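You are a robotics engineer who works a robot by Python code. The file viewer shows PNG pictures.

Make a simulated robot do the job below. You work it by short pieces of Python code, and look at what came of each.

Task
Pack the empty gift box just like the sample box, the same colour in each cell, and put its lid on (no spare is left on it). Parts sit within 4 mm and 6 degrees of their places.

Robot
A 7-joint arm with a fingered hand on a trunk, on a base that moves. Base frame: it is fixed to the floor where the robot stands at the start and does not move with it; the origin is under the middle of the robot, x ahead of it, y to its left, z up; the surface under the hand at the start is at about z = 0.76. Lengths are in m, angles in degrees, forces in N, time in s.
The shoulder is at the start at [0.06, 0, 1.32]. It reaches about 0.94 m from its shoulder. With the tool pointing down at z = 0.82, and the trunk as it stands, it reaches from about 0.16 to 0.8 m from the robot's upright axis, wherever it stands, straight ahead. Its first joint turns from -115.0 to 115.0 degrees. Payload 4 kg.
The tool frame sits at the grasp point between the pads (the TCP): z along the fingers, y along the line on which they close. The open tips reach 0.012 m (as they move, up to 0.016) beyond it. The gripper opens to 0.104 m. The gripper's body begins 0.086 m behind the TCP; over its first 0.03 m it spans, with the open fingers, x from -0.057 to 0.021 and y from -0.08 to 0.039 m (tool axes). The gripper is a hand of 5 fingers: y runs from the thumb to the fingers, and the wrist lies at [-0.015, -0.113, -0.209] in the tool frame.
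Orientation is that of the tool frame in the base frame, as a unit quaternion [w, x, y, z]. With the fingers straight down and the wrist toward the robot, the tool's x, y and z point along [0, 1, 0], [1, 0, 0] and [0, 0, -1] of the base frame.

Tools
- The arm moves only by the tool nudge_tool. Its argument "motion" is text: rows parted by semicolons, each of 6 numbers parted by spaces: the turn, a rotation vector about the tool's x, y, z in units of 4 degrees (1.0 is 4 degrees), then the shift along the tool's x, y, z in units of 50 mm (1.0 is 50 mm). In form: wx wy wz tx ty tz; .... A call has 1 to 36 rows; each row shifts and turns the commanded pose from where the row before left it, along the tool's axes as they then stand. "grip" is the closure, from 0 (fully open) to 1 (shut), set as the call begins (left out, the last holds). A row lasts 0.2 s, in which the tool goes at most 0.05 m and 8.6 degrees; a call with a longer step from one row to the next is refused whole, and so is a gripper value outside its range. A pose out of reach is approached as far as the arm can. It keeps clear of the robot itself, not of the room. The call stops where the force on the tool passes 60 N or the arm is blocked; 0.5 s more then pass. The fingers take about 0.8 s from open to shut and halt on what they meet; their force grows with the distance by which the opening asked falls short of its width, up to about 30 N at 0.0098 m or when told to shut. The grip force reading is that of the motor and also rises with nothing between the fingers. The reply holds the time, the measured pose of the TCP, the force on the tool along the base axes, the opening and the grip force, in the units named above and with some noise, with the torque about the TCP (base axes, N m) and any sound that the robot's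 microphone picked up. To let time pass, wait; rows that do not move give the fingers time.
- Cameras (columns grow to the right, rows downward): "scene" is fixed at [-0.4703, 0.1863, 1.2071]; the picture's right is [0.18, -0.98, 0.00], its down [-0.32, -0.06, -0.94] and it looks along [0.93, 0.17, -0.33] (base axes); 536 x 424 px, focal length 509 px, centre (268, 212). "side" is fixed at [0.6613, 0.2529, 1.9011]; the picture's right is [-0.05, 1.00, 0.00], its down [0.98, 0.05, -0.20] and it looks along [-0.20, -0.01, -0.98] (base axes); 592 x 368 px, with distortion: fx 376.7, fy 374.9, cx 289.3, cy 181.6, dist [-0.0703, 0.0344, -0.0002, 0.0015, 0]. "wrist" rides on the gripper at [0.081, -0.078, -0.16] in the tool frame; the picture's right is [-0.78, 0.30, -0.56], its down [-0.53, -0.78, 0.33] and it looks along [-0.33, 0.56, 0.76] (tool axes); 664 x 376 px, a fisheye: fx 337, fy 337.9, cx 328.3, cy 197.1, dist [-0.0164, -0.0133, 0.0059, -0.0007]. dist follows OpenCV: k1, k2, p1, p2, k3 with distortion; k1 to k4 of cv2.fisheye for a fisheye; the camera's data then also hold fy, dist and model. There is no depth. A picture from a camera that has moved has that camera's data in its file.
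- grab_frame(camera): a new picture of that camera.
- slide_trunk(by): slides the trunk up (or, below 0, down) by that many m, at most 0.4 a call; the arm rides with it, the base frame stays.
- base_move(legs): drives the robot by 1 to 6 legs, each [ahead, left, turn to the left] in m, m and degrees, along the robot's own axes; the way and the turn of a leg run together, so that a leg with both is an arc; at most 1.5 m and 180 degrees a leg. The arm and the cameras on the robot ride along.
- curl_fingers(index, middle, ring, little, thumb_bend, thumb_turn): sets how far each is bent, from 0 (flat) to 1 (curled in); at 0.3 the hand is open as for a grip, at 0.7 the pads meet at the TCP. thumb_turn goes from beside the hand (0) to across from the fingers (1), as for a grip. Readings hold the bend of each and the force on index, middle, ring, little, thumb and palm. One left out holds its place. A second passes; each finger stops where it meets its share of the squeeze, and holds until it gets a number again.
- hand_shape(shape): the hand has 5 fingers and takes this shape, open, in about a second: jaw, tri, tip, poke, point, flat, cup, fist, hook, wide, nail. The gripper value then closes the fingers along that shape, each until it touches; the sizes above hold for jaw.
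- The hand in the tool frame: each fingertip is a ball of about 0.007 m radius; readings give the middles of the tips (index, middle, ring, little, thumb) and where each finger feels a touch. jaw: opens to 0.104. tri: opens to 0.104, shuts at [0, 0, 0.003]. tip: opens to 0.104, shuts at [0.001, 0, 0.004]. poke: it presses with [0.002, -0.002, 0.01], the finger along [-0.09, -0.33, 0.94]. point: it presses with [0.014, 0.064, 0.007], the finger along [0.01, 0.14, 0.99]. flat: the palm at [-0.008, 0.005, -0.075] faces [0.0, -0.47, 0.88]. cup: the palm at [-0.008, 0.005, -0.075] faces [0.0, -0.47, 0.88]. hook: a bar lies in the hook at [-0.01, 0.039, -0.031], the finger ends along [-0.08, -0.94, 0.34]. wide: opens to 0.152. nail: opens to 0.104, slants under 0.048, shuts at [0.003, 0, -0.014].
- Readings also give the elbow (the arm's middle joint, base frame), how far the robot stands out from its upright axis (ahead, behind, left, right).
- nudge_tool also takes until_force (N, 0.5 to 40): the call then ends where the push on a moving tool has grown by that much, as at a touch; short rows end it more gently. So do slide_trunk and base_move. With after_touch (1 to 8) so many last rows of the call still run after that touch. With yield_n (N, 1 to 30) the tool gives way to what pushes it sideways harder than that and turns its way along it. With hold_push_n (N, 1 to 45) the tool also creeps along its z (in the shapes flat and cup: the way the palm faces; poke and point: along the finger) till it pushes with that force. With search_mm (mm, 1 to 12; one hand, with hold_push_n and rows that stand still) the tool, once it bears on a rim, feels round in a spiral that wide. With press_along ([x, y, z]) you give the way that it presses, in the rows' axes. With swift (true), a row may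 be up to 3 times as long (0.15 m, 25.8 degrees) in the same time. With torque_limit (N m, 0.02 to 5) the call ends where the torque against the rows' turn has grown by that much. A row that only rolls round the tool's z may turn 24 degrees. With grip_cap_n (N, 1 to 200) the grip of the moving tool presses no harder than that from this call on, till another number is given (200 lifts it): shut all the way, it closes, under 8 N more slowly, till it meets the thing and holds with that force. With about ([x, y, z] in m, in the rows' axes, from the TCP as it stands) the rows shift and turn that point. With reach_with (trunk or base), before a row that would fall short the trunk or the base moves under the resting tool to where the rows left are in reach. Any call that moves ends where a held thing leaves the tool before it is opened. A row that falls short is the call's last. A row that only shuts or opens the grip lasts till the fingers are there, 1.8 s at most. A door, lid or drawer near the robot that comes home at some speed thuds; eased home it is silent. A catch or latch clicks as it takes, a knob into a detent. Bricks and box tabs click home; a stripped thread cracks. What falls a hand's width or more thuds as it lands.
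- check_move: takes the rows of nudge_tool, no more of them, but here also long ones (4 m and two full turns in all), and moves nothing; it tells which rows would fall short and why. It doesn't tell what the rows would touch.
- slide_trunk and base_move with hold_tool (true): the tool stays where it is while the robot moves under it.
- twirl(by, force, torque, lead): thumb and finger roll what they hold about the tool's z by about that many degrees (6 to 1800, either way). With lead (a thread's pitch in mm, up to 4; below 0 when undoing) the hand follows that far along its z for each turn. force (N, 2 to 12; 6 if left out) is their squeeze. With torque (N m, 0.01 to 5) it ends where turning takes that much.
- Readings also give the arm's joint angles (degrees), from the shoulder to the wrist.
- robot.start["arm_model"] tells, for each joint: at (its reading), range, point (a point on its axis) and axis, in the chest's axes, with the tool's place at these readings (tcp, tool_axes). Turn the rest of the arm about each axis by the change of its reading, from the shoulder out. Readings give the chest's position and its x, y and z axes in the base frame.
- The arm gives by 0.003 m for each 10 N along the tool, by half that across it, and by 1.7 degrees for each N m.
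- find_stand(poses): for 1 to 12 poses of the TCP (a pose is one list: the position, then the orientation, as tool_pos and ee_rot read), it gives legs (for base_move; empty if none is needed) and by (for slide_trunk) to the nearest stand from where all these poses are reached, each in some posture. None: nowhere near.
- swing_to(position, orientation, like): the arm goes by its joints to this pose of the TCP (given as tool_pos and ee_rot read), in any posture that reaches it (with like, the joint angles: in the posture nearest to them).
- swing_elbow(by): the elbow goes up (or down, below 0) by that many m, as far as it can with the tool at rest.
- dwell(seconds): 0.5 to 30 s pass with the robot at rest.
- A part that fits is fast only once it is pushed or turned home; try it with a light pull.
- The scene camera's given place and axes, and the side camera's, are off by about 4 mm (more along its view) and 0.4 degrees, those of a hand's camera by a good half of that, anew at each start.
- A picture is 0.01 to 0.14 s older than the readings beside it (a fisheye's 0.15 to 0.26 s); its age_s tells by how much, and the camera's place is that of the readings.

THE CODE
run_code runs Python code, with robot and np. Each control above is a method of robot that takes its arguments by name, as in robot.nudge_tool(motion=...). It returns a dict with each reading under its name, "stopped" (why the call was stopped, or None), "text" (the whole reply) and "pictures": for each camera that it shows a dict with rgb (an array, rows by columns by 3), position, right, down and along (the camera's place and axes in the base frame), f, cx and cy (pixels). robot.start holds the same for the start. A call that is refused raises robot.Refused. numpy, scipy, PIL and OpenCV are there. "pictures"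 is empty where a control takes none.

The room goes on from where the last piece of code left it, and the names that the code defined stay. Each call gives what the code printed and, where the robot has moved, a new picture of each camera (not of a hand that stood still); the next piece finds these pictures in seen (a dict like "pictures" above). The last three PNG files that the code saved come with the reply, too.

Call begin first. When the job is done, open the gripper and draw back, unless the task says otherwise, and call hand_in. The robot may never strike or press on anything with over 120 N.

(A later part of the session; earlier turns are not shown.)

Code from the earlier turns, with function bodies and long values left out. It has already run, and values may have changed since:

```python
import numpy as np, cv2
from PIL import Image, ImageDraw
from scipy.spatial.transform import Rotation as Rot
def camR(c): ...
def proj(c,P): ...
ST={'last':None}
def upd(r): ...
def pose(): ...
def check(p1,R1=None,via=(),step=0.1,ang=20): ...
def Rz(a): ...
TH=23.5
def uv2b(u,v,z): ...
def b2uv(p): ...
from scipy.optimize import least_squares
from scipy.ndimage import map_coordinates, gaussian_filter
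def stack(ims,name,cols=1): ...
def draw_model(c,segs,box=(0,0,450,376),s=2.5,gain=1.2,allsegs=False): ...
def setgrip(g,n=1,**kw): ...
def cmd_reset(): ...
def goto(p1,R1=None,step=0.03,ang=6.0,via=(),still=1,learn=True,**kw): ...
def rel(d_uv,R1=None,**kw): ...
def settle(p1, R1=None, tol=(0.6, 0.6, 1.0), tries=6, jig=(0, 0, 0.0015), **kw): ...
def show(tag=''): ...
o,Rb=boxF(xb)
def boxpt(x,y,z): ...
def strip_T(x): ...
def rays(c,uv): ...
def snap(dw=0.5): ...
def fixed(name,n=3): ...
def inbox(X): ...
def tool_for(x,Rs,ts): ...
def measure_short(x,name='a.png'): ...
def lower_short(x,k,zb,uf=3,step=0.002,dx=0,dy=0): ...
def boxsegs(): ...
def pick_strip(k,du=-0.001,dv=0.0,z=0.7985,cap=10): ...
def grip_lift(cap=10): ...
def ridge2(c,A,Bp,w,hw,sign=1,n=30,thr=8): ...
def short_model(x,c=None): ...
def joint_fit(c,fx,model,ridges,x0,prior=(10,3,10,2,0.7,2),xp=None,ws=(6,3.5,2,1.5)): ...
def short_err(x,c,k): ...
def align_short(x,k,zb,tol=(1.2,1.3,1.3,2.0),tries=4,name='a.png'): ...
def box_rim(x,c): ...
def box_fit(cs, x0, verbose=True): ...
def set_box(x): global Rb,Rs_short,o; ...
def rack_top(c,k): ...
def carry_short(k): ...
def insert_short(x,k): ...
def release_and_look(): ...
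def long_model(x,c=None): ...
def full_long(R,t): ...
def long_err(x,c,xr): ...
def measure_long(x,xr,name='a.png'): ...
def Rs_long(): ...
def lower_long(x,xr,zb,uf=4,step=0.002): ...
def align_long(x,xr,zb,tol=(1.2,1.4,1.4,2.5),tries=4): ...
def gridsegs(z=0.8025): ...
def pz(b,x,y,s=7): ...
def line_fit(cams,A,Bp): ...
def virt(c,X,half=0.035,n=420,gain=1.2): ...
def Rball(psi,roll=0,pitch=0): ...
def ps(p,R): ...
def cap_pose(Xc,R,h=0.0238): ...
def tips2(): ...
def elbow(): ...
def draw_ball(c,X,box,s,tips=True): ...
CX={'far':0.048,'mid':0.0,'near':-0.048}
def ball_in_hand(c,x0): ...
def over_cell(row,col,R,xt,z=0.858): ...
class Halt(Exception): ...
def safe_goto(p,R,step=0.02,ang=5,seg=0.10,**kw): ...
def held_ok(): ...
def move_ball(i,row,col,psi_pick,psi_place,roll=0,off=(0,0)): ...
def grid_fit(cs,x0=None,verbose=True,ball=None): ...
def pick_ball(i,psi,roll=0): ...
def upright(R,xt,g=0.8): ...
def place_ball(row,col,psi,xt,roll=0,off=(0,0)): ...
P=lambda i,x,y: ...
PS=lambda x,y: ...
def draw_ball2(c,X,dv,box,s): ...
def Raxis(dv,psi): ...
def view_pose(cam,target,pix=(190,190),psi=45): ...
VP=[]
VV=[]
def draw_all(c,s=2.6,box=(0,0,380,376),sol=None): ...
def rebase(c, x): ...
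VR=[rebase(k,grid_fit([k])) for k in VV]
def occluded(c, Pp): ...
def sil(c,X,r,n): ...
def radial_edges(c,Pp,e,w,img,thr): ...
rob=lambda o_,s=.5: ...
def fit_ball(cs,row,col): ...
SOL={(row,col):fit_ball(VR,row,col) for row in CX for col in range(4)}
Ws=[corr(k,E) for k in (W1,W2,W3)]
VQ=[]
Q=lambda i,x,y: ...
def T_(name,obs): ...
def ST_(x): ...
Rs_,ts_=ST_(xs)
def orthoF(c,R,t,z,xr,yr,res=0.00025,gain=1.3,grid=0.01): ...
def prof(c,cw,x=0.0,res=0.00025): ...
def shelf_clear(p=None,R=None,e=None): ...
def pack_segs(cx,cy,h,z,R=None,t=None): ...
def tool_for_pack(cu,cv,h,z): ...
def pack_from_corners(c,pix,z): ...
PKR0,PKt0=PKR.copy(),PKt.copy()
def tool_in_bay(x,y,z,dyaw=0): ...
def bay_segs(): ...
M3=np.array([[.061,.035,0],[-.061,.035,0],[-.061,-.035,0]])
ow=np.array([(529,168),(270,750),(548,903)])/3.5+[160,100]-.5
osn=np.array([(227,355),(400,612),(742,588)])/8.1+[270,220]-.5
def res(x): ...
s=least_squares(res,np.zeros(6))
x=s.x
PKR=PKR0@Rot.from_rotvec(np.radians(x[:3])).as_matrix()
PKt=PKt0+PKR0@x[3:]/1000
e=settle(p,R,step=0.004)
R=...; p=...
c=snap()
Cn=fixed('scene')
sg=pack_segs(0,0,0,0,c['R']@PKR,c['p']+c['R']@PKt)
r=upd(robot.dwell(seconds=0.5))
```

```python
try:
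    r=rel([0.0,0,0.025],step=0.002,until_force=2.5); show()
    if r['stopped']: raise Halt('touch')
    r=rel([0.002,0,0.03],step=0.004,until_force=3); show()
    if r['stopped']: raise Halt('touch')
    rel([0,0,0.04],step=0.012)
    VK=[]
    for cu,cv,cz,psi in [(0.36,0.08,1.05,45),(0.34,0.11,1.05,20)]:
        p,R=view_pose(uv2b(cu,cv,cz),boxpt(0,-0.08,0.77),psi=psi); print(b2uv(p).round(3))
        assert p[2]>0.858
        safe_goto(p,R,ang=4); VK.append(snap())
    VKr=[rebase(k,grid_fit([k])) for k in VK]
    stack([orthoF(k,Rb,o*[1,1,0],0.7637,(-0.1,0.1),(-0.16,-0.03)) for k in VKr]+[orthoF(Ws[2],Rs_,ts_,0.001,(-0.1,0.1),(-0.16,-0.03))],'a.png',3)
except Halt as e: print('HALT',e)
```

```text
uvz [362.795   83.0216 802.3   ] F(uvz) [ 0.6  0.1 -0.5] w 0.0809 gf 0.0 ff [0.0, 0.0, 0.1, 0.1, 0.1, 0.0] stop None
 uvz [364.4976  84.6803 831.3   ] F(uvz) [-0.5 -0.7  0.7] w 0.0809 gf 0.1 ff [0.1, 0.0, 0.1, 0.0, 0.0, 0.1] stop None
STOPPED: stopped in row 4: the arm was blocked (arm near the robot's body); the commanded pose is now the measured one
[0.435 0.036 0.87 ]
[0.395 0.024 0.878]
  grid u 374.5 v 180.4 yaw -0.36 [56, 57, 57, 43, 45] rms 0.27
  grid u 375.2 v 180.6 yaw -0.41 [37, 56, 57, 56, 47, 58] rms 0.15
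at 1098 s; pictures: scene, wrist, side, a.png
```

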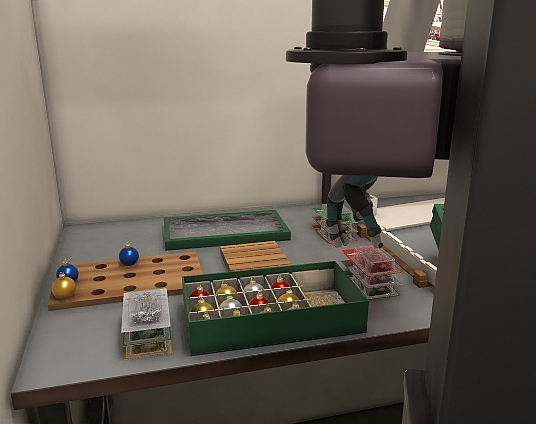

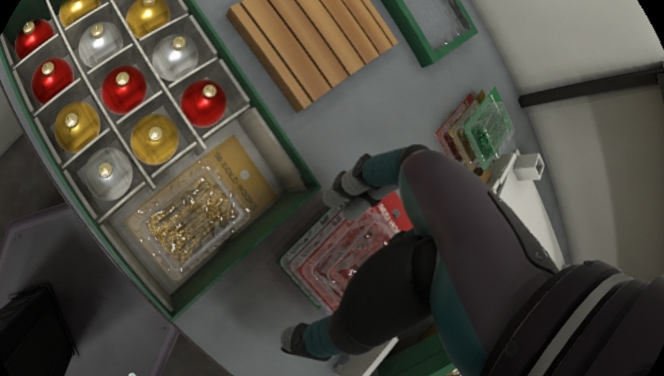

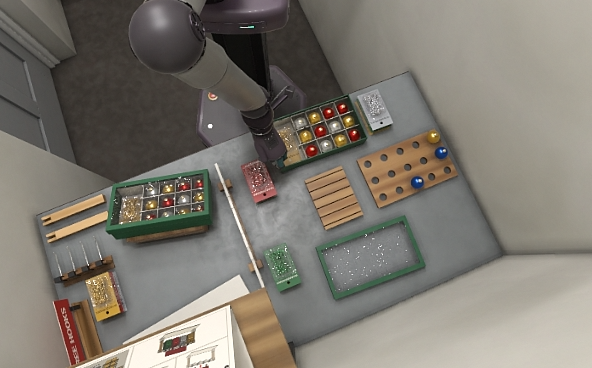

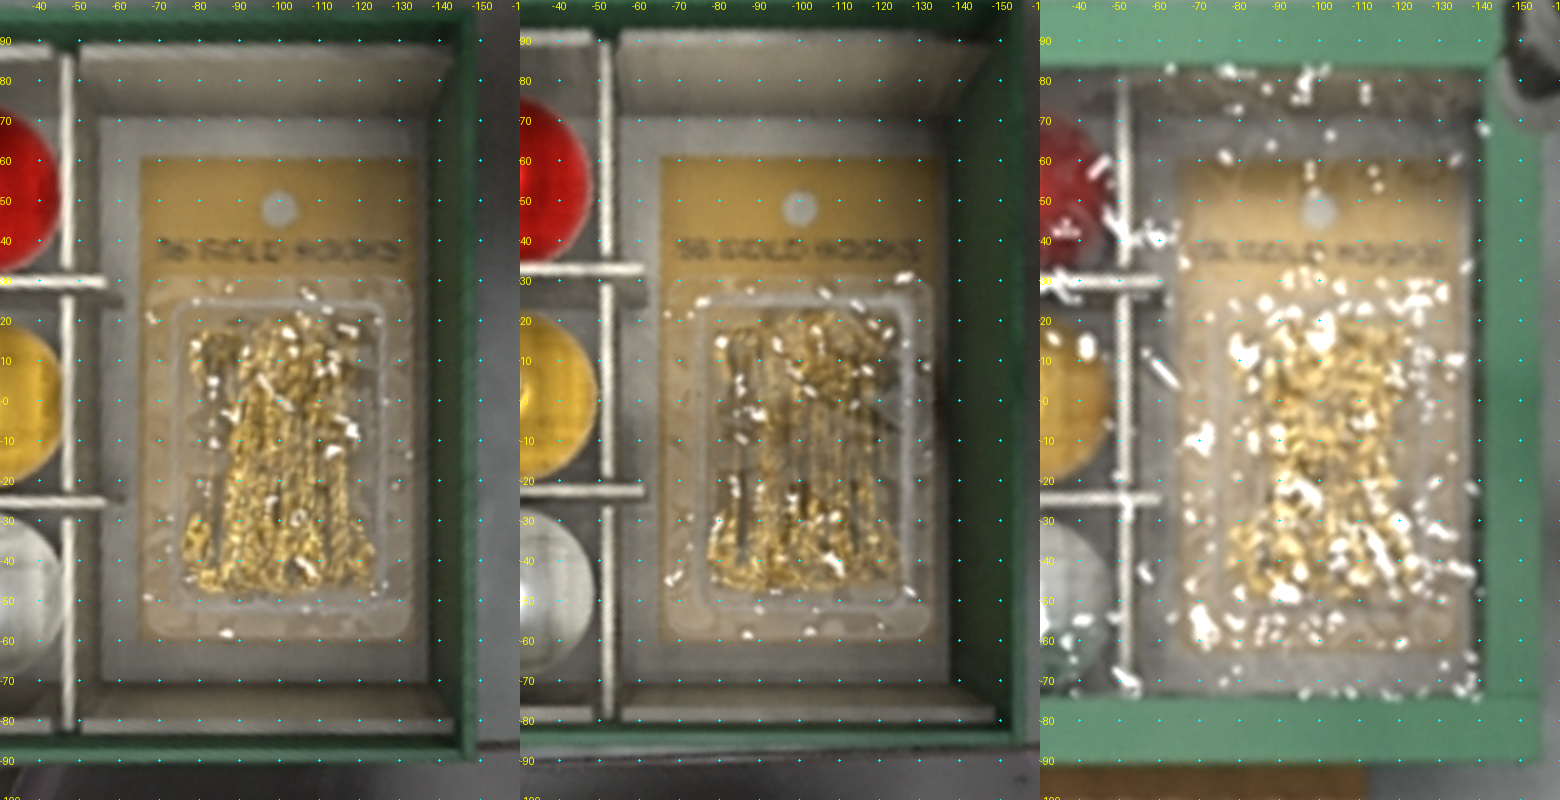

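```python
def survey(order=(2,3,0,1)):
    global VV,VR,SOL
    VV=[]
    for k in order:
        p,R=VP[k]; safe_goto(p+[0,0,0.008],R,step=0.02,ang=4); VV.append(snap())
    set_box(grid_fit(VV)); VR=[rebase(k,grid_fit([k],verbose=False)) for k in VV]
    SOL={(row,col):fit_ball(VR,row,col) for row in CX for col in range(4)}
try:
    rel([0.03,0.05,0.03],step=0.015)
    upd(robot.hand_shape(shape='tip')); setgrip(0.78,4); show()
    survey(); elbow()
except Halt as e: print('HALT',e)
```

```text
uvz [426.3078  72.8525 909.1   ] F(uvz) [0.7 0.3 0.6] w 0.0202 gf 0.1 ff [0.0, 0.1, 0.0, 0.0, 0.0, 0.1] stop None
  grid u 374.8 v 180.2 yaw -0.39 [57, 57, 56, 55, 60, 60, 57, 56, 46, 45, 60, 57, 57, 56, 54, 43, 55, 60, 53, 48, 49, 29, 54, 56] rms 0.37
far 0 R off [-1.  -0.8] n 88 rms 0.38 tilt [-5.9 -1.7] = 6.1 capr 5.0
far 1 G off [0.5 1.1] n 215 rms 0.32 tilt [ 1.4 -5.4] = 5.6 capr 4.7
far 2 S off [1.8 0.9] n 233 rms 0.31 tilt [2.8 3.5] = 4.5 capr 4.9
far 3 R off [0.4 0.9] n 167 rms 0.35 tilt [3.4 4.2] = 5.4 capr 4.9
mid 0 G off [-0.  -0.5] n 162 rms 0.33 tilt [-0.1  1.6] = 1.6 capr 4.9
mid 1 S off [1.3 1.1] n 237 rms 0.30 tilt [-0.2  2.6] = 2.6 capr 4.9
mid 2 R off [-0.7  1.1] n 218 rms 0.35 tilt [0.7 0. ] = 0.7 capr 5.0
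mid 3 G off [-1.4 -0.3] n 204 rms 0.27 tilt [-0.5 -1.7] = 1.7 capr 4.8
near 0 R off [-0.2 -2.5] n 137 rms 0.38 tilt [3.  1.3] = 3.2 capr 5.0
near 1 R off [-0.8 -1. ] n 215 rms 0.33 tilt [6.4 0.2] = 6.4 capr 5.0
near 2 G off [-0.6 -0.7] n 225 rms 0.26 tilt [ 1.1 -1.6] = 2.0 capr 4.8
near 3 S off [0.9 0.5] n 204 rms 0.26 tilt [2.8 0.6] = 2.9 capr 4.9
  elbow [0.323 0.192 1.469] [-58.0, 61.1, 1.6, 115.2, 89.2, -25.5, -53.5]
at 1116 s; pictures: scene, wrist, side
```

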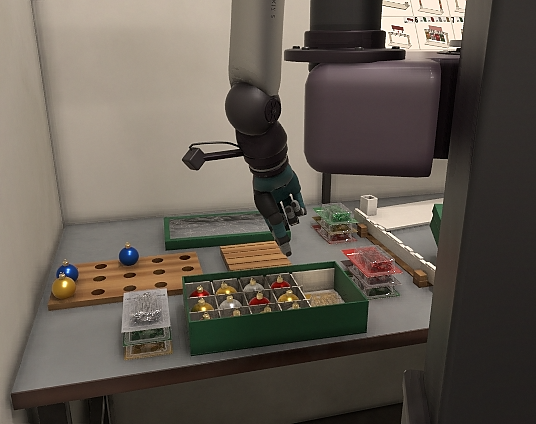

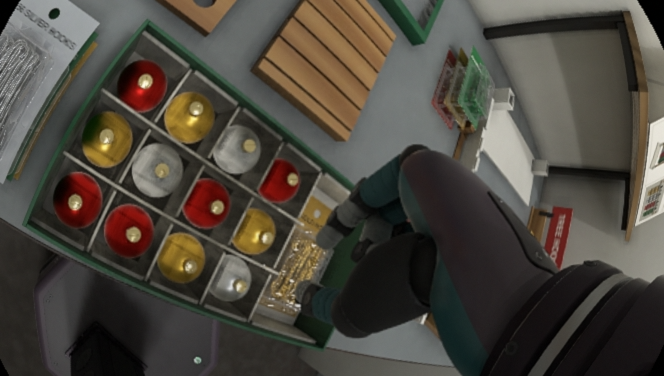

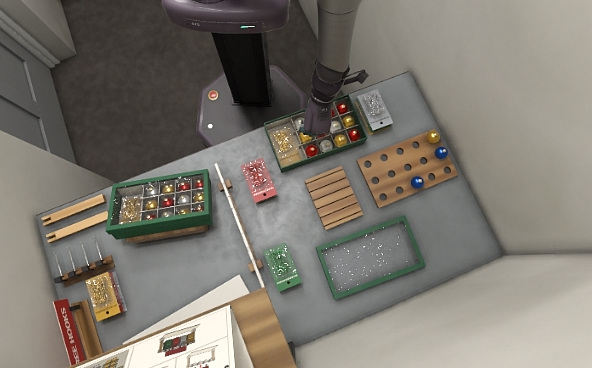

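```python
SOL2=dict(SOL); VR2=list(VR); T2=ST['last']['time']
stack([draw_all(k,sol=SOL) for k in VR],'a.png',2)
```

```text
at 1116 s; pictures: a.png
```

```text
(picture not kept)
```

```python
def prof(c,cw,x=0.0,res=0.0004,Y=0.13):
    ys=np.arange(-Y,Y,res); zs=np.arange(-0.13,0.03,res); Z,Yy=np.meshgrid(zs,ys,indexing='ij'); Pp=cw['p']+np.stack([np.full_like(Yy,x),Yy,Z],-1)@cw['R'].T
    p=proj(c,Pp).astype(np.float32); im=Image.fromarray(np.clip(cv2.remap(c['rgb'],p[...,0],p[...,1],cv2.INTER_CUBIC)*1.3,0,255).astype(np.uint8)); d=ImageDraw.Draw(im)
    for z in np.arange(-0.12,0.03,0.01):
        d.text((0,(z+.13)/res-5),'%.0f'%(z*1000),fill=(255,255,0))
        for y in np.arange(-Y+.01,Y,0.01): a,b=(y+Y)/res,(z+.13)/res; d.ellipse([a-1,b-1,a+1,b+1],fill=(0,255,255))
    for y in np.arange(-Y+.01,Y,0.02): d.text(((y+Y)/res-8,0),'%.0f'%(y*1000),fill=(255,0,0))
    return im
try:
    safe_goto(uv2b(0.45,0.2,0.95),Rball(30),ang=5); safe_goto(uv2b(0.42,0.31,0.98),Rball(84,-17),ang=5); elbow()
except Halt as e: print('HALT',e)
ims=[]
def rep(tag):
    r=ST['last']; print(tag,'w',r['gripper_width'],r['fingertips'],r['bend']); p,R=pose(); ims.append(prof(fixed('scene',2),dict(p=p,R=R)))
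upd(robot.hand_shape(shape='wide')); upd(robot.dwell(seconds=0.5)); rep('wide')
for b in (0.15,0.1,0.05,0.0):
    upd(robot.curl_fingers(index=b,middle=b,ring=b,little=b,thumb_bend=b,thumb_turn=1.0)); upd(robot.dwell(seconds=0.5)); rep(b)
upd(robot.curl_fingers(index=.15,middle=.15,ring=.15,little=.15,thumb_bend=0.0,thumb_turn=0.7)); upd(robot.dwell(seconds=0.5)); rep('turn .7')
stack(ims,'a.png',3)
```

```text
elbow [0.341 0.077 1.512] [-35.5, 52.6, 22.3, 117.7, -22.2, -21.1, -45.9]
wide w 0.1516 [[0.007, 0.0831, -0.0132], [-0.0117, 0.0831, -0.0135], [-0.028, 0.0838, -0.017], [-0.0462, 0.0785, -0.0384], [0.0002, -0.0844, -0.0152]] [0.14, 0.16, 0.13, 0.0, 0.0, 1.0]
0.15 w 0.1292 [[0.009, 0.0735, -0.0044], [-0.0113, 0.0728, -0.0022], [-0.0297, 0.074, -0.0069], [-0.0485, 0.0682, -0.0273], [0.0031, -0.069, -0.0021]] [0.2, 0.23, 0.2, 0.13, 0.23, 0.96]
0.1 w 0.1425 [[0.0092, 0.0853, -0.0131], [-0.0116, 0.0875, -0.0062], [-0.0305, 0.0826, -0.0118], [-0.0485, 0.0682, -0.0273], [0.002, -0.0721, -0.004]] [0.11, 0.13, 0.13, 0.13, 0.18, 0.95]
0.05 w 0.1537 [[0.0107, 0.0907, -0.019], [-0.0116, 0.0998, -0.0122], [-0.0306, 0.0924, -0.0183], [-0.0485, 0.0682, -0.0273], [0.0019, -0.0765, -0.0061]] [0.05, 0.05, 0.06, 0.13, 0.1, 0.97]
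0.0 w 0.1609 [[0.0121, 0.0974, -0.0256], [-0.0107, 0.11, -0.0226], [-0.0317, 0.0994, -0.0256], [-0.0531, 0.0755, -0.0369], [0.0019, -0.0765, -0.0061]] [0.0, 0.0, 0.0, 0.0, 0.05, 0.95]
turn .7 w 0.1445 [[0.0072, 0.0785, -0.008], [-0.0111, 0.0869, -0.0043], [-0.0294, 0.0798, -0.0092], [-0.0479, 0.0669, -0.0273], [0.0318, -0.0793, -0.0115]] [0.17, 0.13, 0.15, 0.16, 0.01, 0.8]
at 1134 s; pictures: scene, wrist, side, a.png
```

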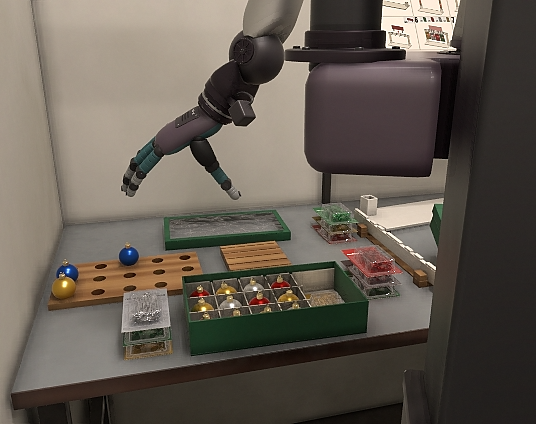

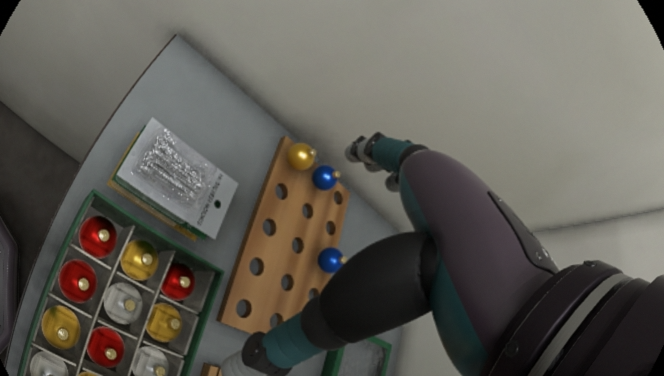

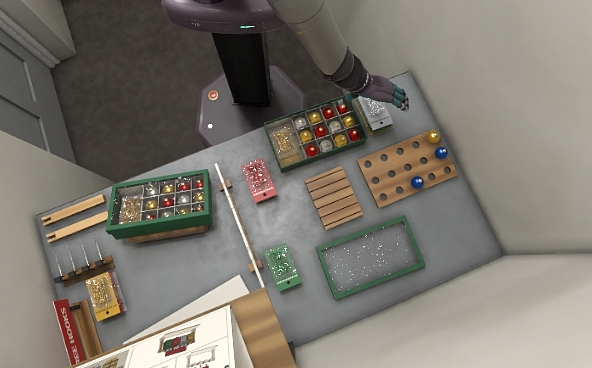

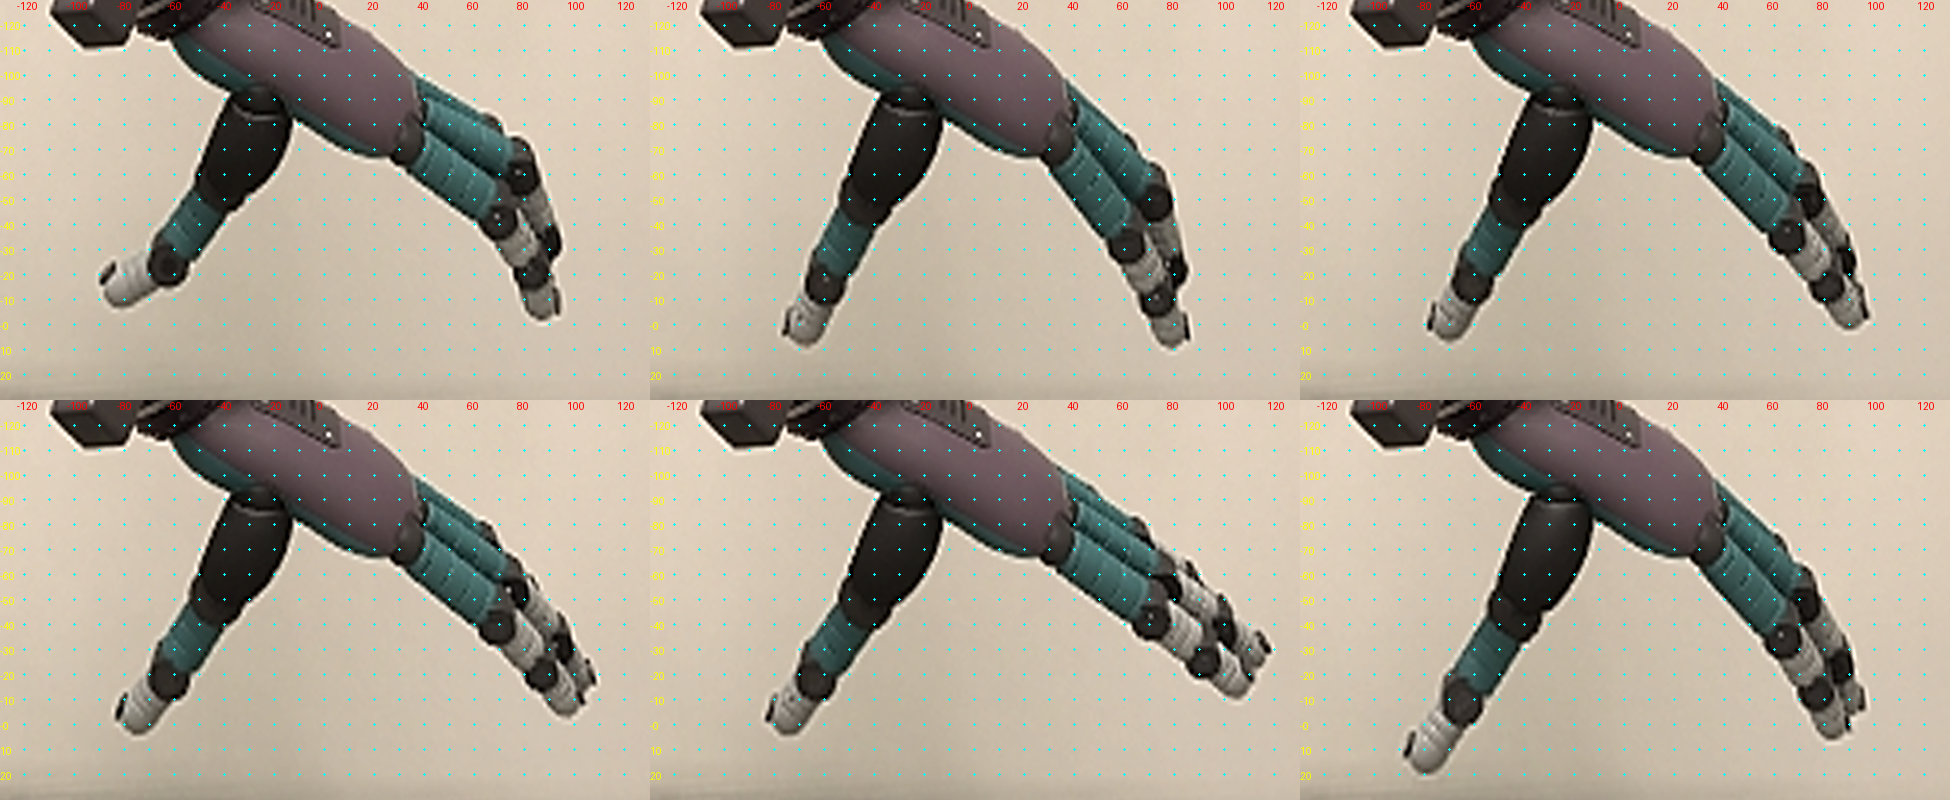

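```python
upd(robot.hand_shape(shape='tip')); setgrip(0.8,4)
VLd=[]
try:
    safe_goto(uv2b(0.55,0.2,0.98),Rball(30),ang=5)
    r=upd(robot.slide_trunk(by=-0.07)); cmd_reset(); show('trunk'); print(r['chest position'])
    for cu,cv,cz,psi,T in [(0.62,0.20,1.08,30,(0.79,0.2,0.78)),(0.70,0.30,1.08,20,(0.79,0.2,0.78)),(0.70,0.14,1.08,50,(0.79,0.2,0.78))]:
        p,R=view_pose(uv2b(cu,cv,cz),uv2b(*T),pix=(200,170),psi=psi); t=check(p,R,step=0.03,ang=8).split('\n')[0]; print(b2uv(p).round(3),shelf_clear(p,R),t)
        if t.startswith('every') and shelf_clear(p,R)>0.05: safe_goto(p,R,ang=4); VLd.append(snap())
except Halt as e: print('HALT',e)
stack([Image.fromarray(k['rgb'][:,:400]).resize((660,620),Image.BICUBIC) for k in VLd],'a.png',3)
```

```text
trunk uvz [551.1242 199.1579 910.5   ] F(uvz) [ 0.3 -0.6  0.5] w 0.0188 gf 0.1 ff [0.0, 0.0, 0.0, 0.1, 0.0, 0.0] stop None
[-0.0019, 0.0456, 1.231]
[0.737 0.119 0.94 ] 0.185 every row is in reach
[0.76  0.164 0.947] 0.252 every row is in reach
[0.811 0.11  0.917] 0.115 every row is in reach
at 1153 s; pictures: scene, wrist, side, a.png
```

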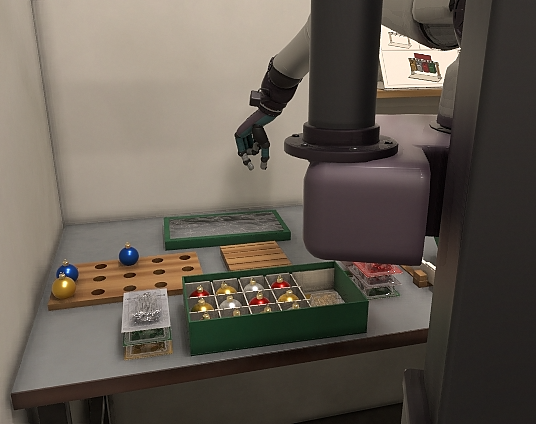

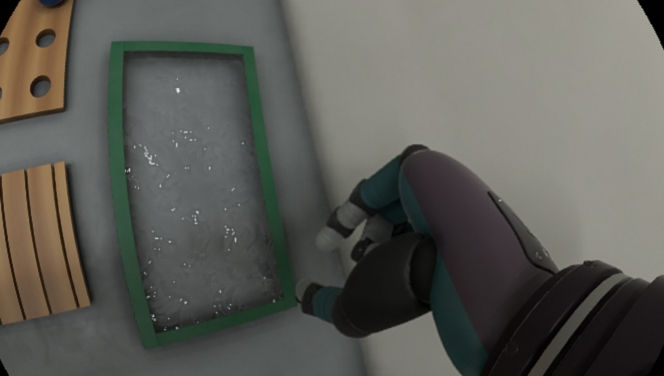

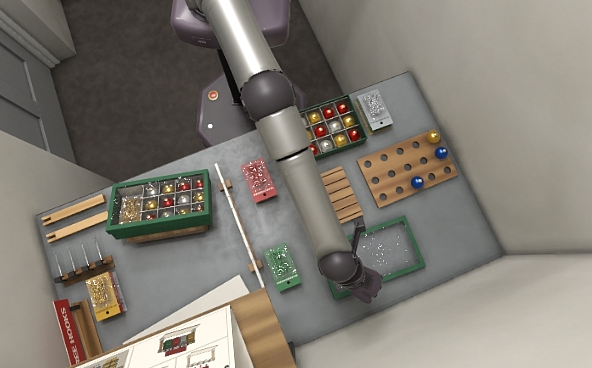

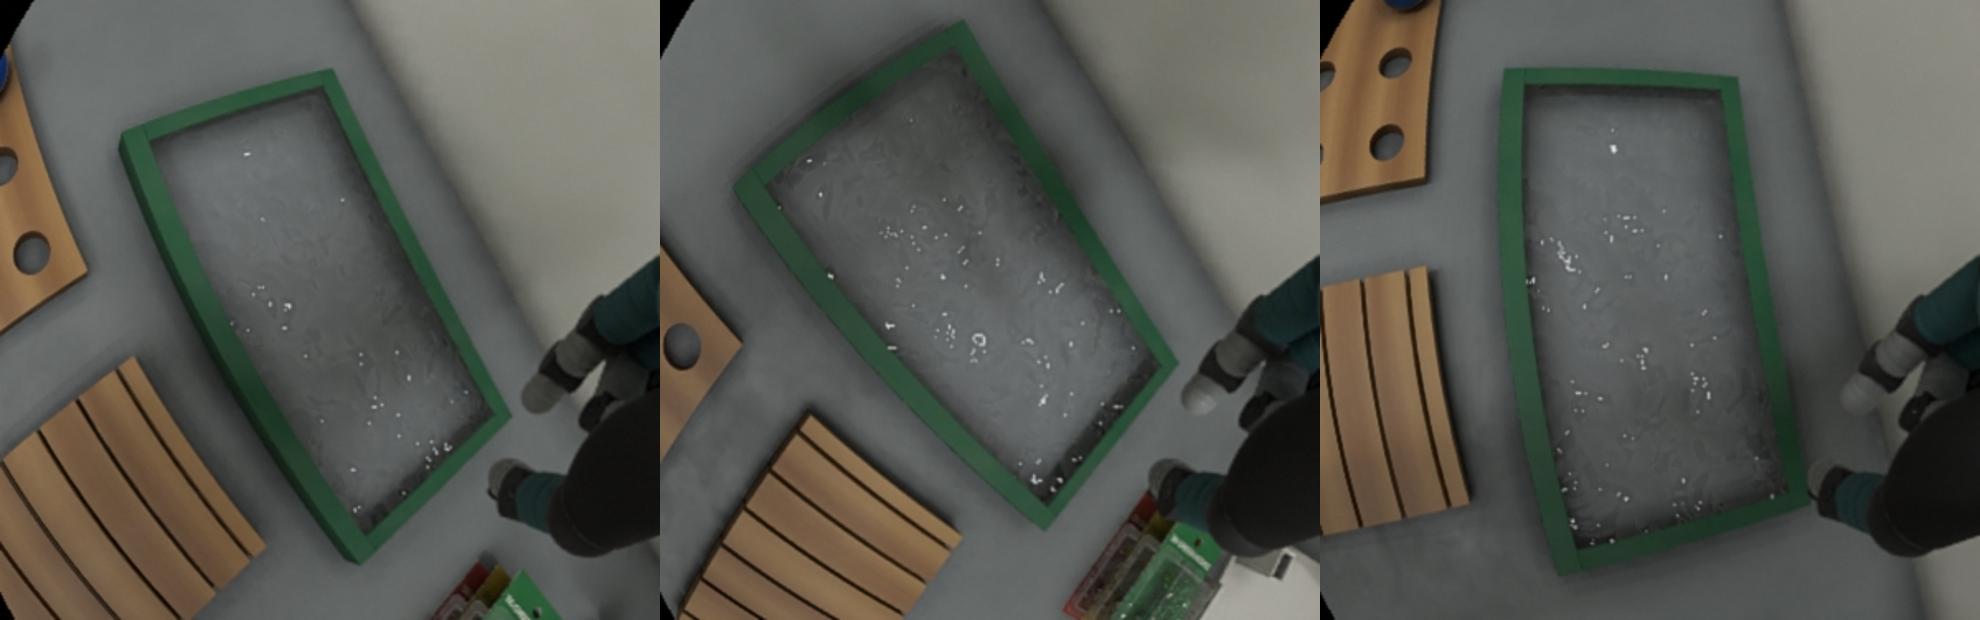

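```python
src='''
LD=dict(W=0.160,L=0.286,H=0.019,bw=0.014,bl=0.014)
def lid_model(R,t,cp,D):
    # t: middle of the lid's top face; returns (A,B,outward direction away from the green)
    F=lambda *p:t+R@np.array(p); q=R.T@(np.array(cp)-t); W,L,H=D['W']/2,D['L']/2,D['H']; w,l=W-D['bw'],L-D['bl']; segs=[]
    for s in (1,-1):
        vis=s*q[0]>W; z=-H if vis else 0; segs.append((F(s*W,-L,z),F(s*W,L,z),s*R[:,0]-(R[:,2] if vis else -R[:,2])*0.7))
        vis=s*q[1]>L; z=-H if vis else 0; segs.append((F(-W,s*L,z),F(W,s*L,z),s*R[:,1]-(R[:,2] if vis else -R[:,2])*0.7))
        segs.append((F(s*w,-l,0),F(s*w,l,0),-s*R[:,0]) if s*q[0]>w-0.01 else None)
        segs.append((F(-w,s*l,0),F(w,s*l,0),-s*R[:,1]) if s*q[1]>l-0.01 else None)
    return segs
def green_edges(c,f,gr,A,Bp,out,ww,n=50):
    t=np.linspace(.03,.97,n); Pp=A+(Bp-A)*t[:,None]; p=proj(c,Pp); nn=proj(c,Pp+out*1e-3)-p; d=proj(c,Pp+(Bp-A)*1e-3)-p; d/=np.linalg.norm(d,axis=1)[:,None]
    nn-=d*(nn*d).sum(1)[:,None]; nn/=np.linalg.norm(nn,axis=1)[:,None]+1e-12
    s=np.arange(-ww,ww+.01,0.2); pts=p[:,None]+nn[:,None]*s[None,:,None]; g=lambda q,im:map_coordinates(im,[q[...,1],q[...,0]],order=1,mode='nearest'); rr=f[...,0]
    sc_=(g(pts-nn[:,None]*1.2,gr)-g(pts+nn[:,None]*1.2,gr)); i=sc_.argmax(1); ar=np.arange(len(t)); q=pts[ar,i]
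    ok=(i>0)&(i<len(s)-1)&(sc_[ar,i]>6)&(g(q+nn*3,gr)<10)&(g(q-nn*1.5,gr)>9)
    s2=np.arange(-1.5,1.51,0.1); p2=q[:,None]+nn[:,None]*s2[None,:,None]; g2=g(p2+nn[:,None]*.6,rr)-g(p2-nn[:,None]*.6,rr); j=g2.argmax(1); good=(j>0)&(j<len(s2)-1)&(g2[ar,j]>4)
    q=p2[ar,j]; H,W_=rr.shape; return q[ok&good&(q[:,0]>3)&(q[:,0]<W_-4)&(q[:,1]>3)&(q[:,1]<H-4)]
def lid_fit(cs,R0_,t0,prior=(.3,.3,3,5,5,3),dims=False,ws=(6,3,2),verbose=True,use=None):
    keys=['W','L','H','bw','bl']; x=np.zeros(11); pr=np.r_[prior,[3,3,3,3,3] if dims else [1e-3]*5]
    def un(x): return R0_@Rot.from_rotvec(np.radians(x[:3])).as_matrix(),t0+R0_@x[3:6]/1000,{k:LD[k]+x[6+i]/1000 for i,k in enumerate(keys)}
    Fs=[gaussian_filter(c['rgb'].astype(float),(0.6,0.6,0)) for c in cs]
    for w in ws:
        ob=[]; R,t,D=un(x)
        for vi,c in enumerate(cs):
            f=Fs[vi]; gr=f[...,1]-(f[...,0]+f[...,2])/2
            for si,sg in enumerate(lid_model(R,t,c['position'],D)):
                if sg is None or (use is not None and not use(vi,si)): continue
                q=green_edges(c,f,gr,*sg,w if c.get('model')=='fisheye' else max(1.5,w/2))
                if len(q)>=6: ob.append((vi,si,rays(c,q)@camR(c)))
        def res(x):
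            R,t,D=un(x); ms=[lid_model(R,t,c['position'],D) for c in cs]; out=[]
            for vi,si,rr in ob:
                if ms[vi][si] is None: out.append(np.zeros(len(rr))); continue
                A,Bp,_=ms[vi][si]; cp=cs[vi]['position']; n=np.cross(A-cp,Bp-cp); out.append(rr@(n/np.linalg.norm(n))*cs[vi]['f']*0.5)
            return np.r_[rob(np.concatenate(out),.3),x/pr]
        s=least_squares(res,x); x=s.x
    R,t,D=un(x); e=Rot.from_matrix(Rz(-TH)@R).as_euler('xyz',degrees=True)
    if verbose: print('  lid at',(b2uv(t)*1000).round(1),'rpy',e.round(2),{k:round(v*1000,1) for k,v in D.items()} if dims else '',[(v,s_,len(r_)) for v,s_,r_ in ob] if len(ob)<20 else len(ob),'rms %.2f'%(2*np.sqrt(np.mean(s.fun[:-11]**2))))
    return R,t,D
def lid_segs(R,t,c): return [(s[0],s[1],True) for s in lid_model(R,t,c['position'],LD) if s is not None]
'''
open('lib13.py','w').write(src); exec(src)
Sd2=fixed('side'); Cn=fixed('scene')
RL,tL,D=lid_fit(VLd+VQ+[Cn],Rz(TH-0.8),uv2b(0.787,0.196,0.779),dims=True)
for k in VLd+VQ: lid_fit([k],RL,tL,prior=(.01,.01,2,3,3,.01),dims=True)
LD.update(D)
stack([draw_model(k,lid_segs(RL,tL,k),(0,0,400,376),2.4) for k in VLd[:2]],'a.png',2)
```

```text
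lid at [785.3 195.6 780.7] rpy [-0.14  0.03 -1.36] {'W': np.float64(160.8), 'L': np.float64(286.5), 'H': np.float64(20.3), 'bw': np.float64(14.9), 'bl': np.float64(10.6)} 29 rms 0.40
  lid at [785.7 195.  780.7] rpy [-0.14  0.03 -1.31] {'W': np.float64(160.8), 'L': np.float64(286.3), 'H': np.float64(19.3), 'bw': np.float64(14.6), 'bl': np.float64(14.0)} [(0, 0, 50), (0, 1, 50), (0, 4, 34), (0, 5, 50), (0, 6, 45)] rms 0.22
  lid at [785.1 195.2 780.7] rpy [-0.14  0.03 -1.38] {'W': np.float64(161.0), 'L': np.float64(286.7), 'H': np.float64(19.1), 'bw': np.float64(15.3), 'bl': np.float64(14.0)} [(0, 0, 50), (0, 1, 36), (0, 4, 50), (0, 5, 50), (0, 6, 13)] rms 0.27
  lid at [785.3 195.7 780.7] rpy [-0.14  0.03 -1.28] {'W': np.float64(160.8), 'L': np.float64(286.7), 'H': np.float64(19.0), 'bw': np.float64(14.0), 'bl': np.float64(14.0)} [(0, 0, 44), (0, 1, 50), (0, 4, 42), (0, 5, 50)] rms 0.27
  lid at [785.3 196.3 780.7] rpy [-0.14  0.03 -1.23] {'W': np.float64(160.9), 'L': np.float64(286.0), 'H': np.float64(19.7), 'bw': np.float64(14.7), 'bl': np.float64(14.0)} [(0, 0, 50), (0, 1, 50), (0, 4, 47), (0, 5, 50), (0, 6, 49)] rms 0.17
  lid at [784.6 195.4 780.7] rpy [-0.14  0.03 -1.36] {'W': np.float64(160.7), 'L': np.float64(286.1), 'H': np.float64(19.7), 'bw': np.float64(14.7), 'bl': np.float64(14.0)} [(0, 0, 36), (0, 4, 29), (0, 5, 50), (0, 6, 32)] rms 0.21
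at 1153 s; pictures: a.png
```

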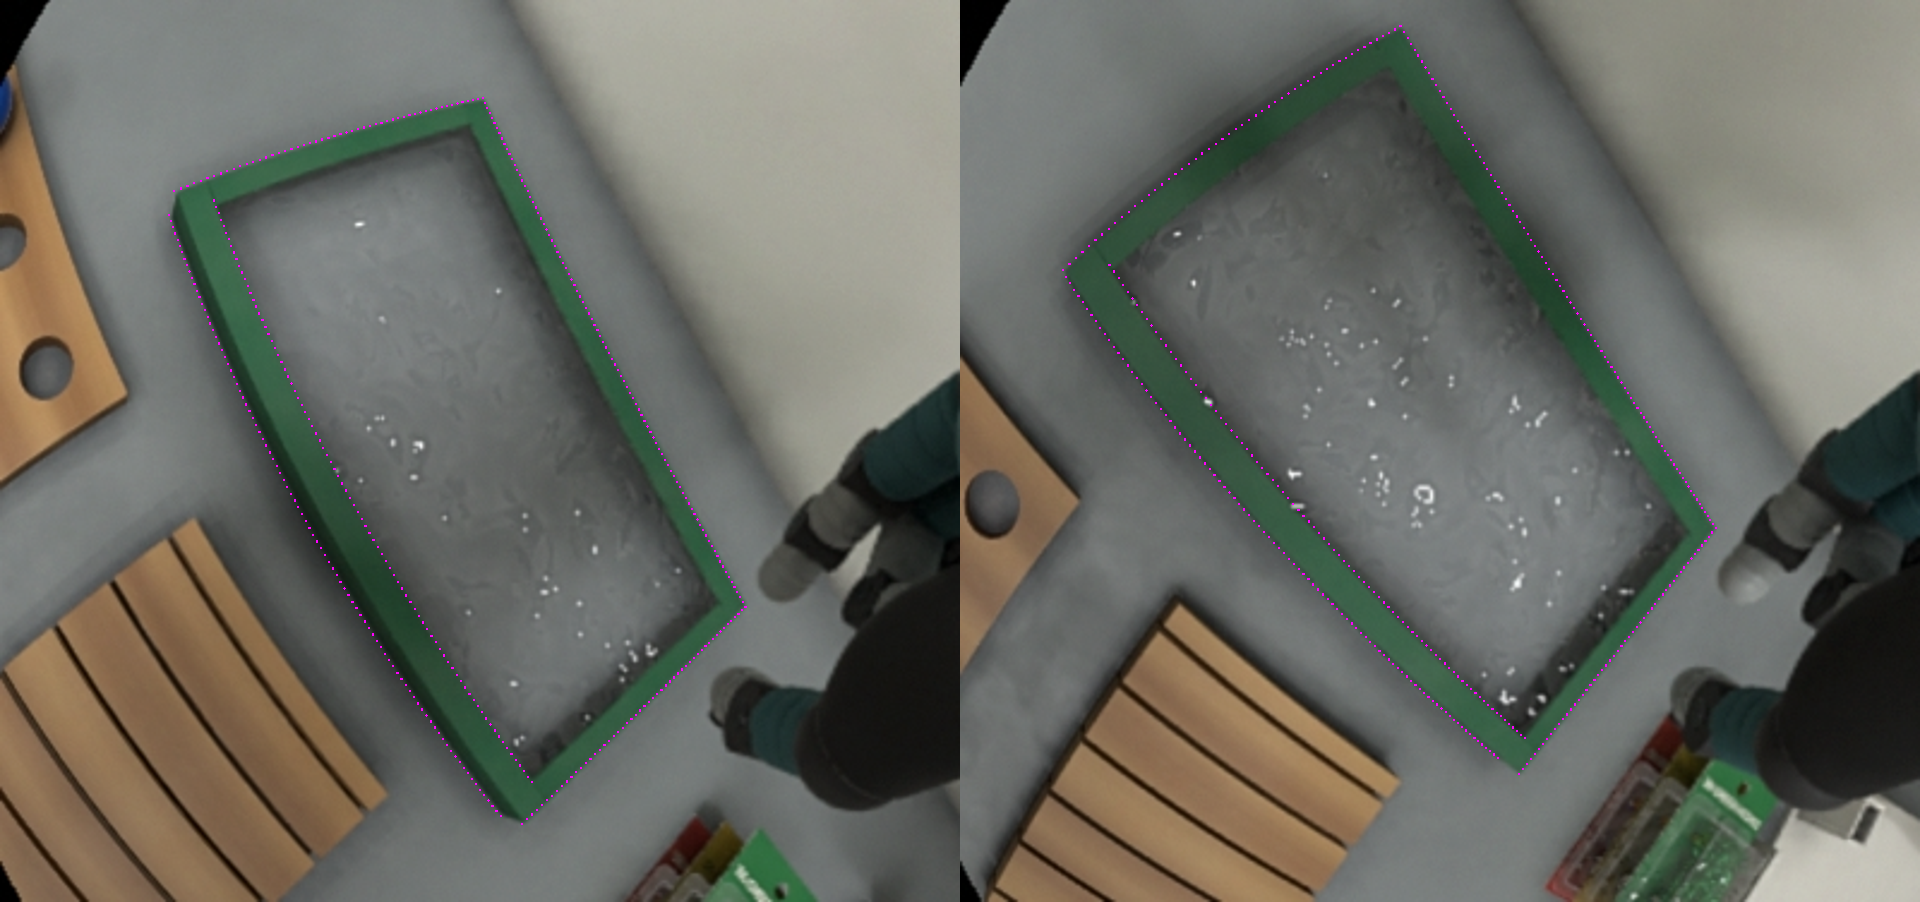

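```python
LD.update(W=0.1606,L=0.2863,H=0.0198,bw=0.0145,bl=0.0145); RL=Rz(TH-1.33); tL=uv2b(0.7853,0.1956,0.7803)
try:
    RG=Rball(2.85); safe_goto(uv2b(0.76,0.2,0.86),RG,ang=4); elbow()
    upd(robot.hand_shape(shape='wide'))
    r=upd(robot.curl_fingers(index=0,middle=0,ring=0,little=0,thumb_bend=0,thumb_turn=1.0)); r=upd(robot.dwell(seconds=0.5)); print(r['fingertips'],r['bend'])
    th=np.array(r['fingertips'][4]); cth=th+np.array([0,0.007/np.cos(np.radians(35))+(th[2]+0.010)*np.tan(np.radians(35)),0]); cth[2]=-0.010; print('thumb contact',cth)
    PG=tL+RL@np.array([-LD['W']/2-0.002,0,0])-RG@cth; print(b2uv(PG))
    safe_goto(PG+[0,0,0.025],RG,step=0.01)
    r=goto(PG,RG,step=0.002,until_force=2.2,still=2); show('down'); print(r['fingertips'])
    c=snap(); Cn=fixed('scene')
    stack([draw_model(c,lid_segs(RL,tL,c),(0,0,500,376),2.4),Image.fromarray(Cn['rgb']).crop((150,150,310,270)).resize((800,600),Image.BICUBIC)],'a.png',2)
except Halt as e: print('HALT',e)
```

```text
elbow [0.38  0.167 1.299] [-49.1, 79.0, -21.5, 55.8, 30.1, 12.3, -2.5]
[[0.0111, 0.0946, -0.0227], [-0.0115, 0.0834, -0.0078], [-0.0322, 0.088, -0.0158], [-0.0514, 0.0711, -0.031], [0.0027, -0.0797, -0.0089]] [0.02, 0.16, 0.09, 0.08, 0.04, 0.97]
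thumb contact [ 0.0027 -0.0704 -0.01  ]
[0.7735 0.1983 0.7703]
down uvz [773.39   196.7281 770.5   ] F(uvz) [-0.2  1.2 -0.4] w 0.1597 gf 0.1 ff [0.1, 0.1, 0.0, 0.0, 0.0, 0.0] stop None
[[0.0111, 0.0946, -0.0227], [-0.0112, 0.1053, -0.0187], [-0.0316, 0.0924, -0.0191], [-0.0509, 0.0725, -0.0316], [0.004, -0.0799, -0.0077]]
at 1166 s; pictures: scene, wrist, side
```

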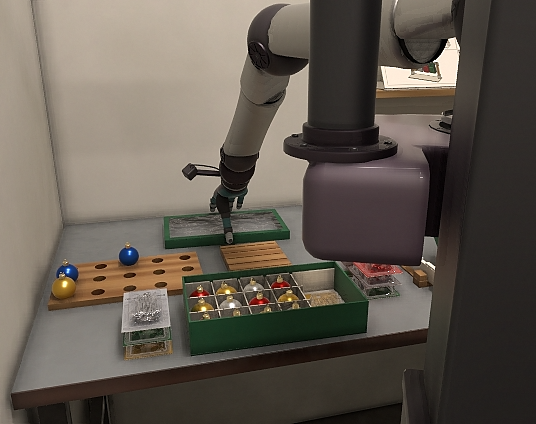

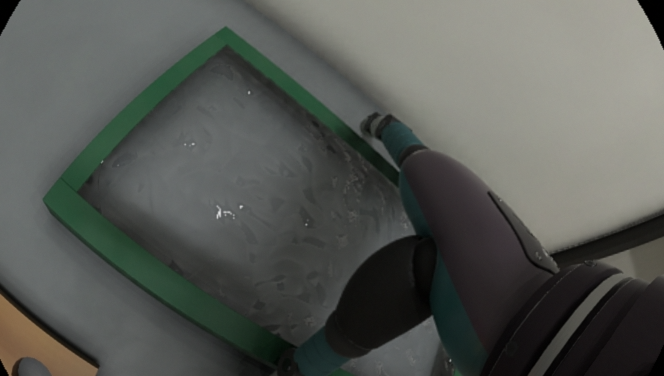

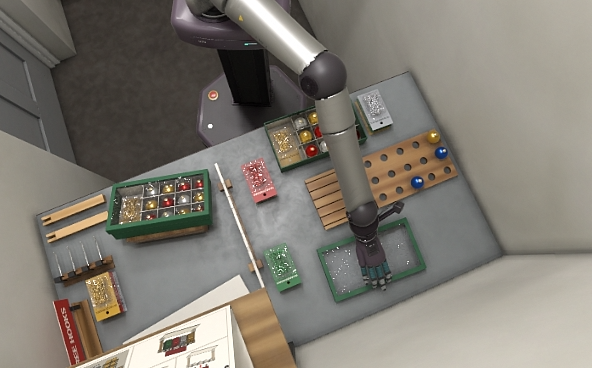

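```python
upd(robot.nudge_tool(motion='0 0 0 0 0 0',grip_cap_n=8)); print(ST['last']['bend'])
r=upd(robot.curl_fingers(middle=0.3,thumb_bend=0.3)); show('curl'); print(r['fingertips'],r['bend'])
for k in range(2):
    r=upd(robot.dwell(seconds=1)); show(); print(r['fingertips'],r['bend'],r.get('mean force'))
c=snap(0); Rl_,tl_,_=lid_fit([c],RL,tL)
```

```text
[0.02, 0.0, 0.06, 0.07, 0.34, 0.94]
curl uvz [775.1365 196.732  773.    ] F(uvz) [-0.  -0.1  1.8] w 0.1419 gf 1.2 ff [0.0, 2.5, 0.0, 0.0, 0.2, 0.0] stop None
    touch: [-, [-0.0106, 0.1019, -0.0088], -, -, -]
[[0.0111, 0.0946, -0.0227], [-0.0105, 0.1021, -0.0153], [-0.0316, 0.0924, -0.0191], [-0.0514, 0.0717, -0.0316], [0.002, -0.0599, 0.0018]] [0.02, 0.02, 0.06, 0.07, 0.3, 0.97]
 uvz [774.8613 196.8516 772.9   ] F(uvz) [ 0.3 -0.3  2.6] w 0.1419 gf 1.1 ff [0.0, 2.4, 0.0, 0.0, 0.4, 0.1] stop None
    touch: [-, [-0.0117, 0.1021, -0.0095], -, -, [0.0002, -0.048, -0.0098]]
[[0.0111, 0.0946, -0.0227], [-0.0105, 0.1021, -0.0153], [-0.0316, 0.0924, -0.0191], [-0.0514, 0.0717, -0.0316], [-0.0001, -0.0601, 0.0013]] [0.02, 0.02, 0.06, 0.07, 0.3, 0.99] [0.45, -0.02, 2.71]
 uvz [774.8613 196.8516 772.9   ] F(uvz) [ 0.2 -0.3  3. ] w 0.1414 gf 1.1 ff [0.0, 2.7, 0.0, 0.0, 0.0, 0.0] stop None
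    touch: [-, [-0.0108, 0.1021, -0.009], -, -, -]
[[0.0111, 0.0946, -0.0227], [-0.0105, 0.1021, -0.0153], [-0.0316, 0.0924, -0.0191], [-0.0514, 0.0717, -0.0316], [0.0006, -0.0601, 0.002]] [0.02, 0.02, 0.06, 0.07, 0.34, 0.98] [0.75, -0.23, 2.68]
  lid at [785.3 195.7 780.3] rpy [ 0.   0.  -1.7]  [(0, 1, 44)] rms 0.14
at 1171 s; pictures: scene, wrist, side
```

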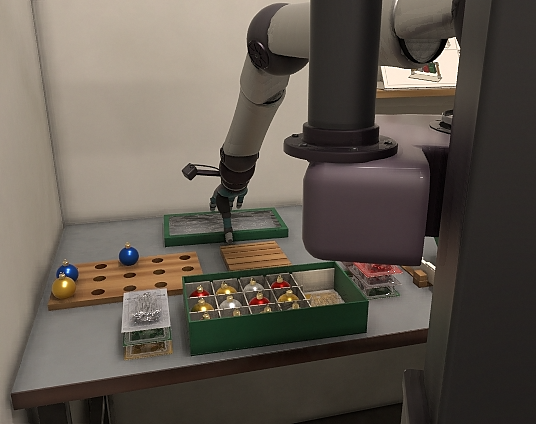

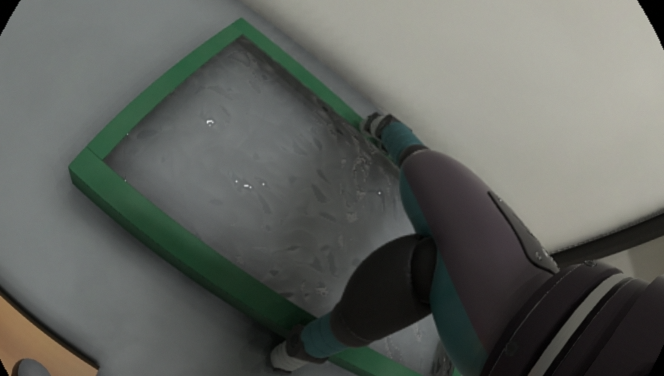

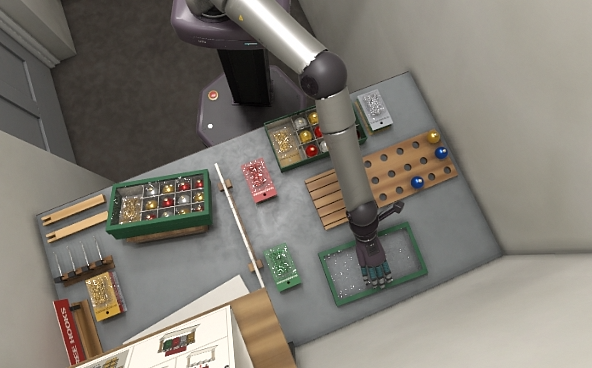

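```python
r=upd(robot.curl_fingers(middle=0.0,thumb_bend=0.0)); r=upd(robot.dwell(seconds=1)); show('open'); print(r['fingertips'],r['bend'])
rel([0,0,0.025],step=0.005); print(ST['last']['fingertips'],ST['last']['bend'])
c=snap(); Cn=fixed('scene'); Sn=fixed('side')
RL,tL,_=lid_fit([c,Sn],RL,uv2b(0.807,0.1956,0.7803),prior=(.01,.01,3,8,8,.01),ws=(12,6,3,2))
RL,tL,_=lid_fit([c,Cn,Sn],RL,tL,prior=(.01,.01,3,5,5,.01))
draw_model(c,lid_segs(RL,tL,c),(0,0,500,376),2.4).save('a.png')
```

```text
open uvz [772.1102 198.0479 771.7   ] F(uvz) [ 0.5 -0.1  1.3] w 0.1588 gf 0.2 ff [0.0, 0.0, 0.0, 0.0, 0.0, 0.0] stop None
[[0.0111, 0.0946, -0.0227], [-0.0104, 0.1091, -0.0223], [-0.0316, 0.0924, -0.0191], [-0.0514, 0.0717, -0.0316], [0.0017, -0.0791, -0.0073]] [0.02, 0.0, 0.06, 0.07, 0.03, 0.96]
[[0.0111, 0.0946, -0.0227], [-0.0111, 0.105, -0.0198], [-0.0316, 0.0924, -0.0191], [-0.0514, 0.0717, -0.0316], [0.0017, -0.0791, -0.0073]] [0.02, 0.0, 0.06, 0.07, 0.03, 0.96]
  lid at [806.6 196.  780.3] rpy [ 0.   -0.   -1.79]  [(0, 0, 32), (0, 1, 50), (0, 4, 13), (0, 5, 6), (0, 6, 37), (1, 0, 6), (1, 1, 50), (1, 4, 36), (1, 5, 50), (1, 6, 23), (1, 7, 33)] rms 0.53
  lid at [806.6 196.2 780.3] rpy [ 0.   -0.   -1.77]  [(0, 0, 32), (0, 1, 50), (0, 4, 14), (0, 5, 6), (0, 6, 37), (1, 0, 40), (1, 1, 50), (1, 4, 48), (1, 5, 50), (1, 6, 50), (2, 0, 6), (2, 1, 50), (2, 4, 36), (2, 5, 50), (2, 6, 23), (2, 7, 28)] rms 0.49
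at 1175 s; pictures: scene, wrist, side, a.png
```

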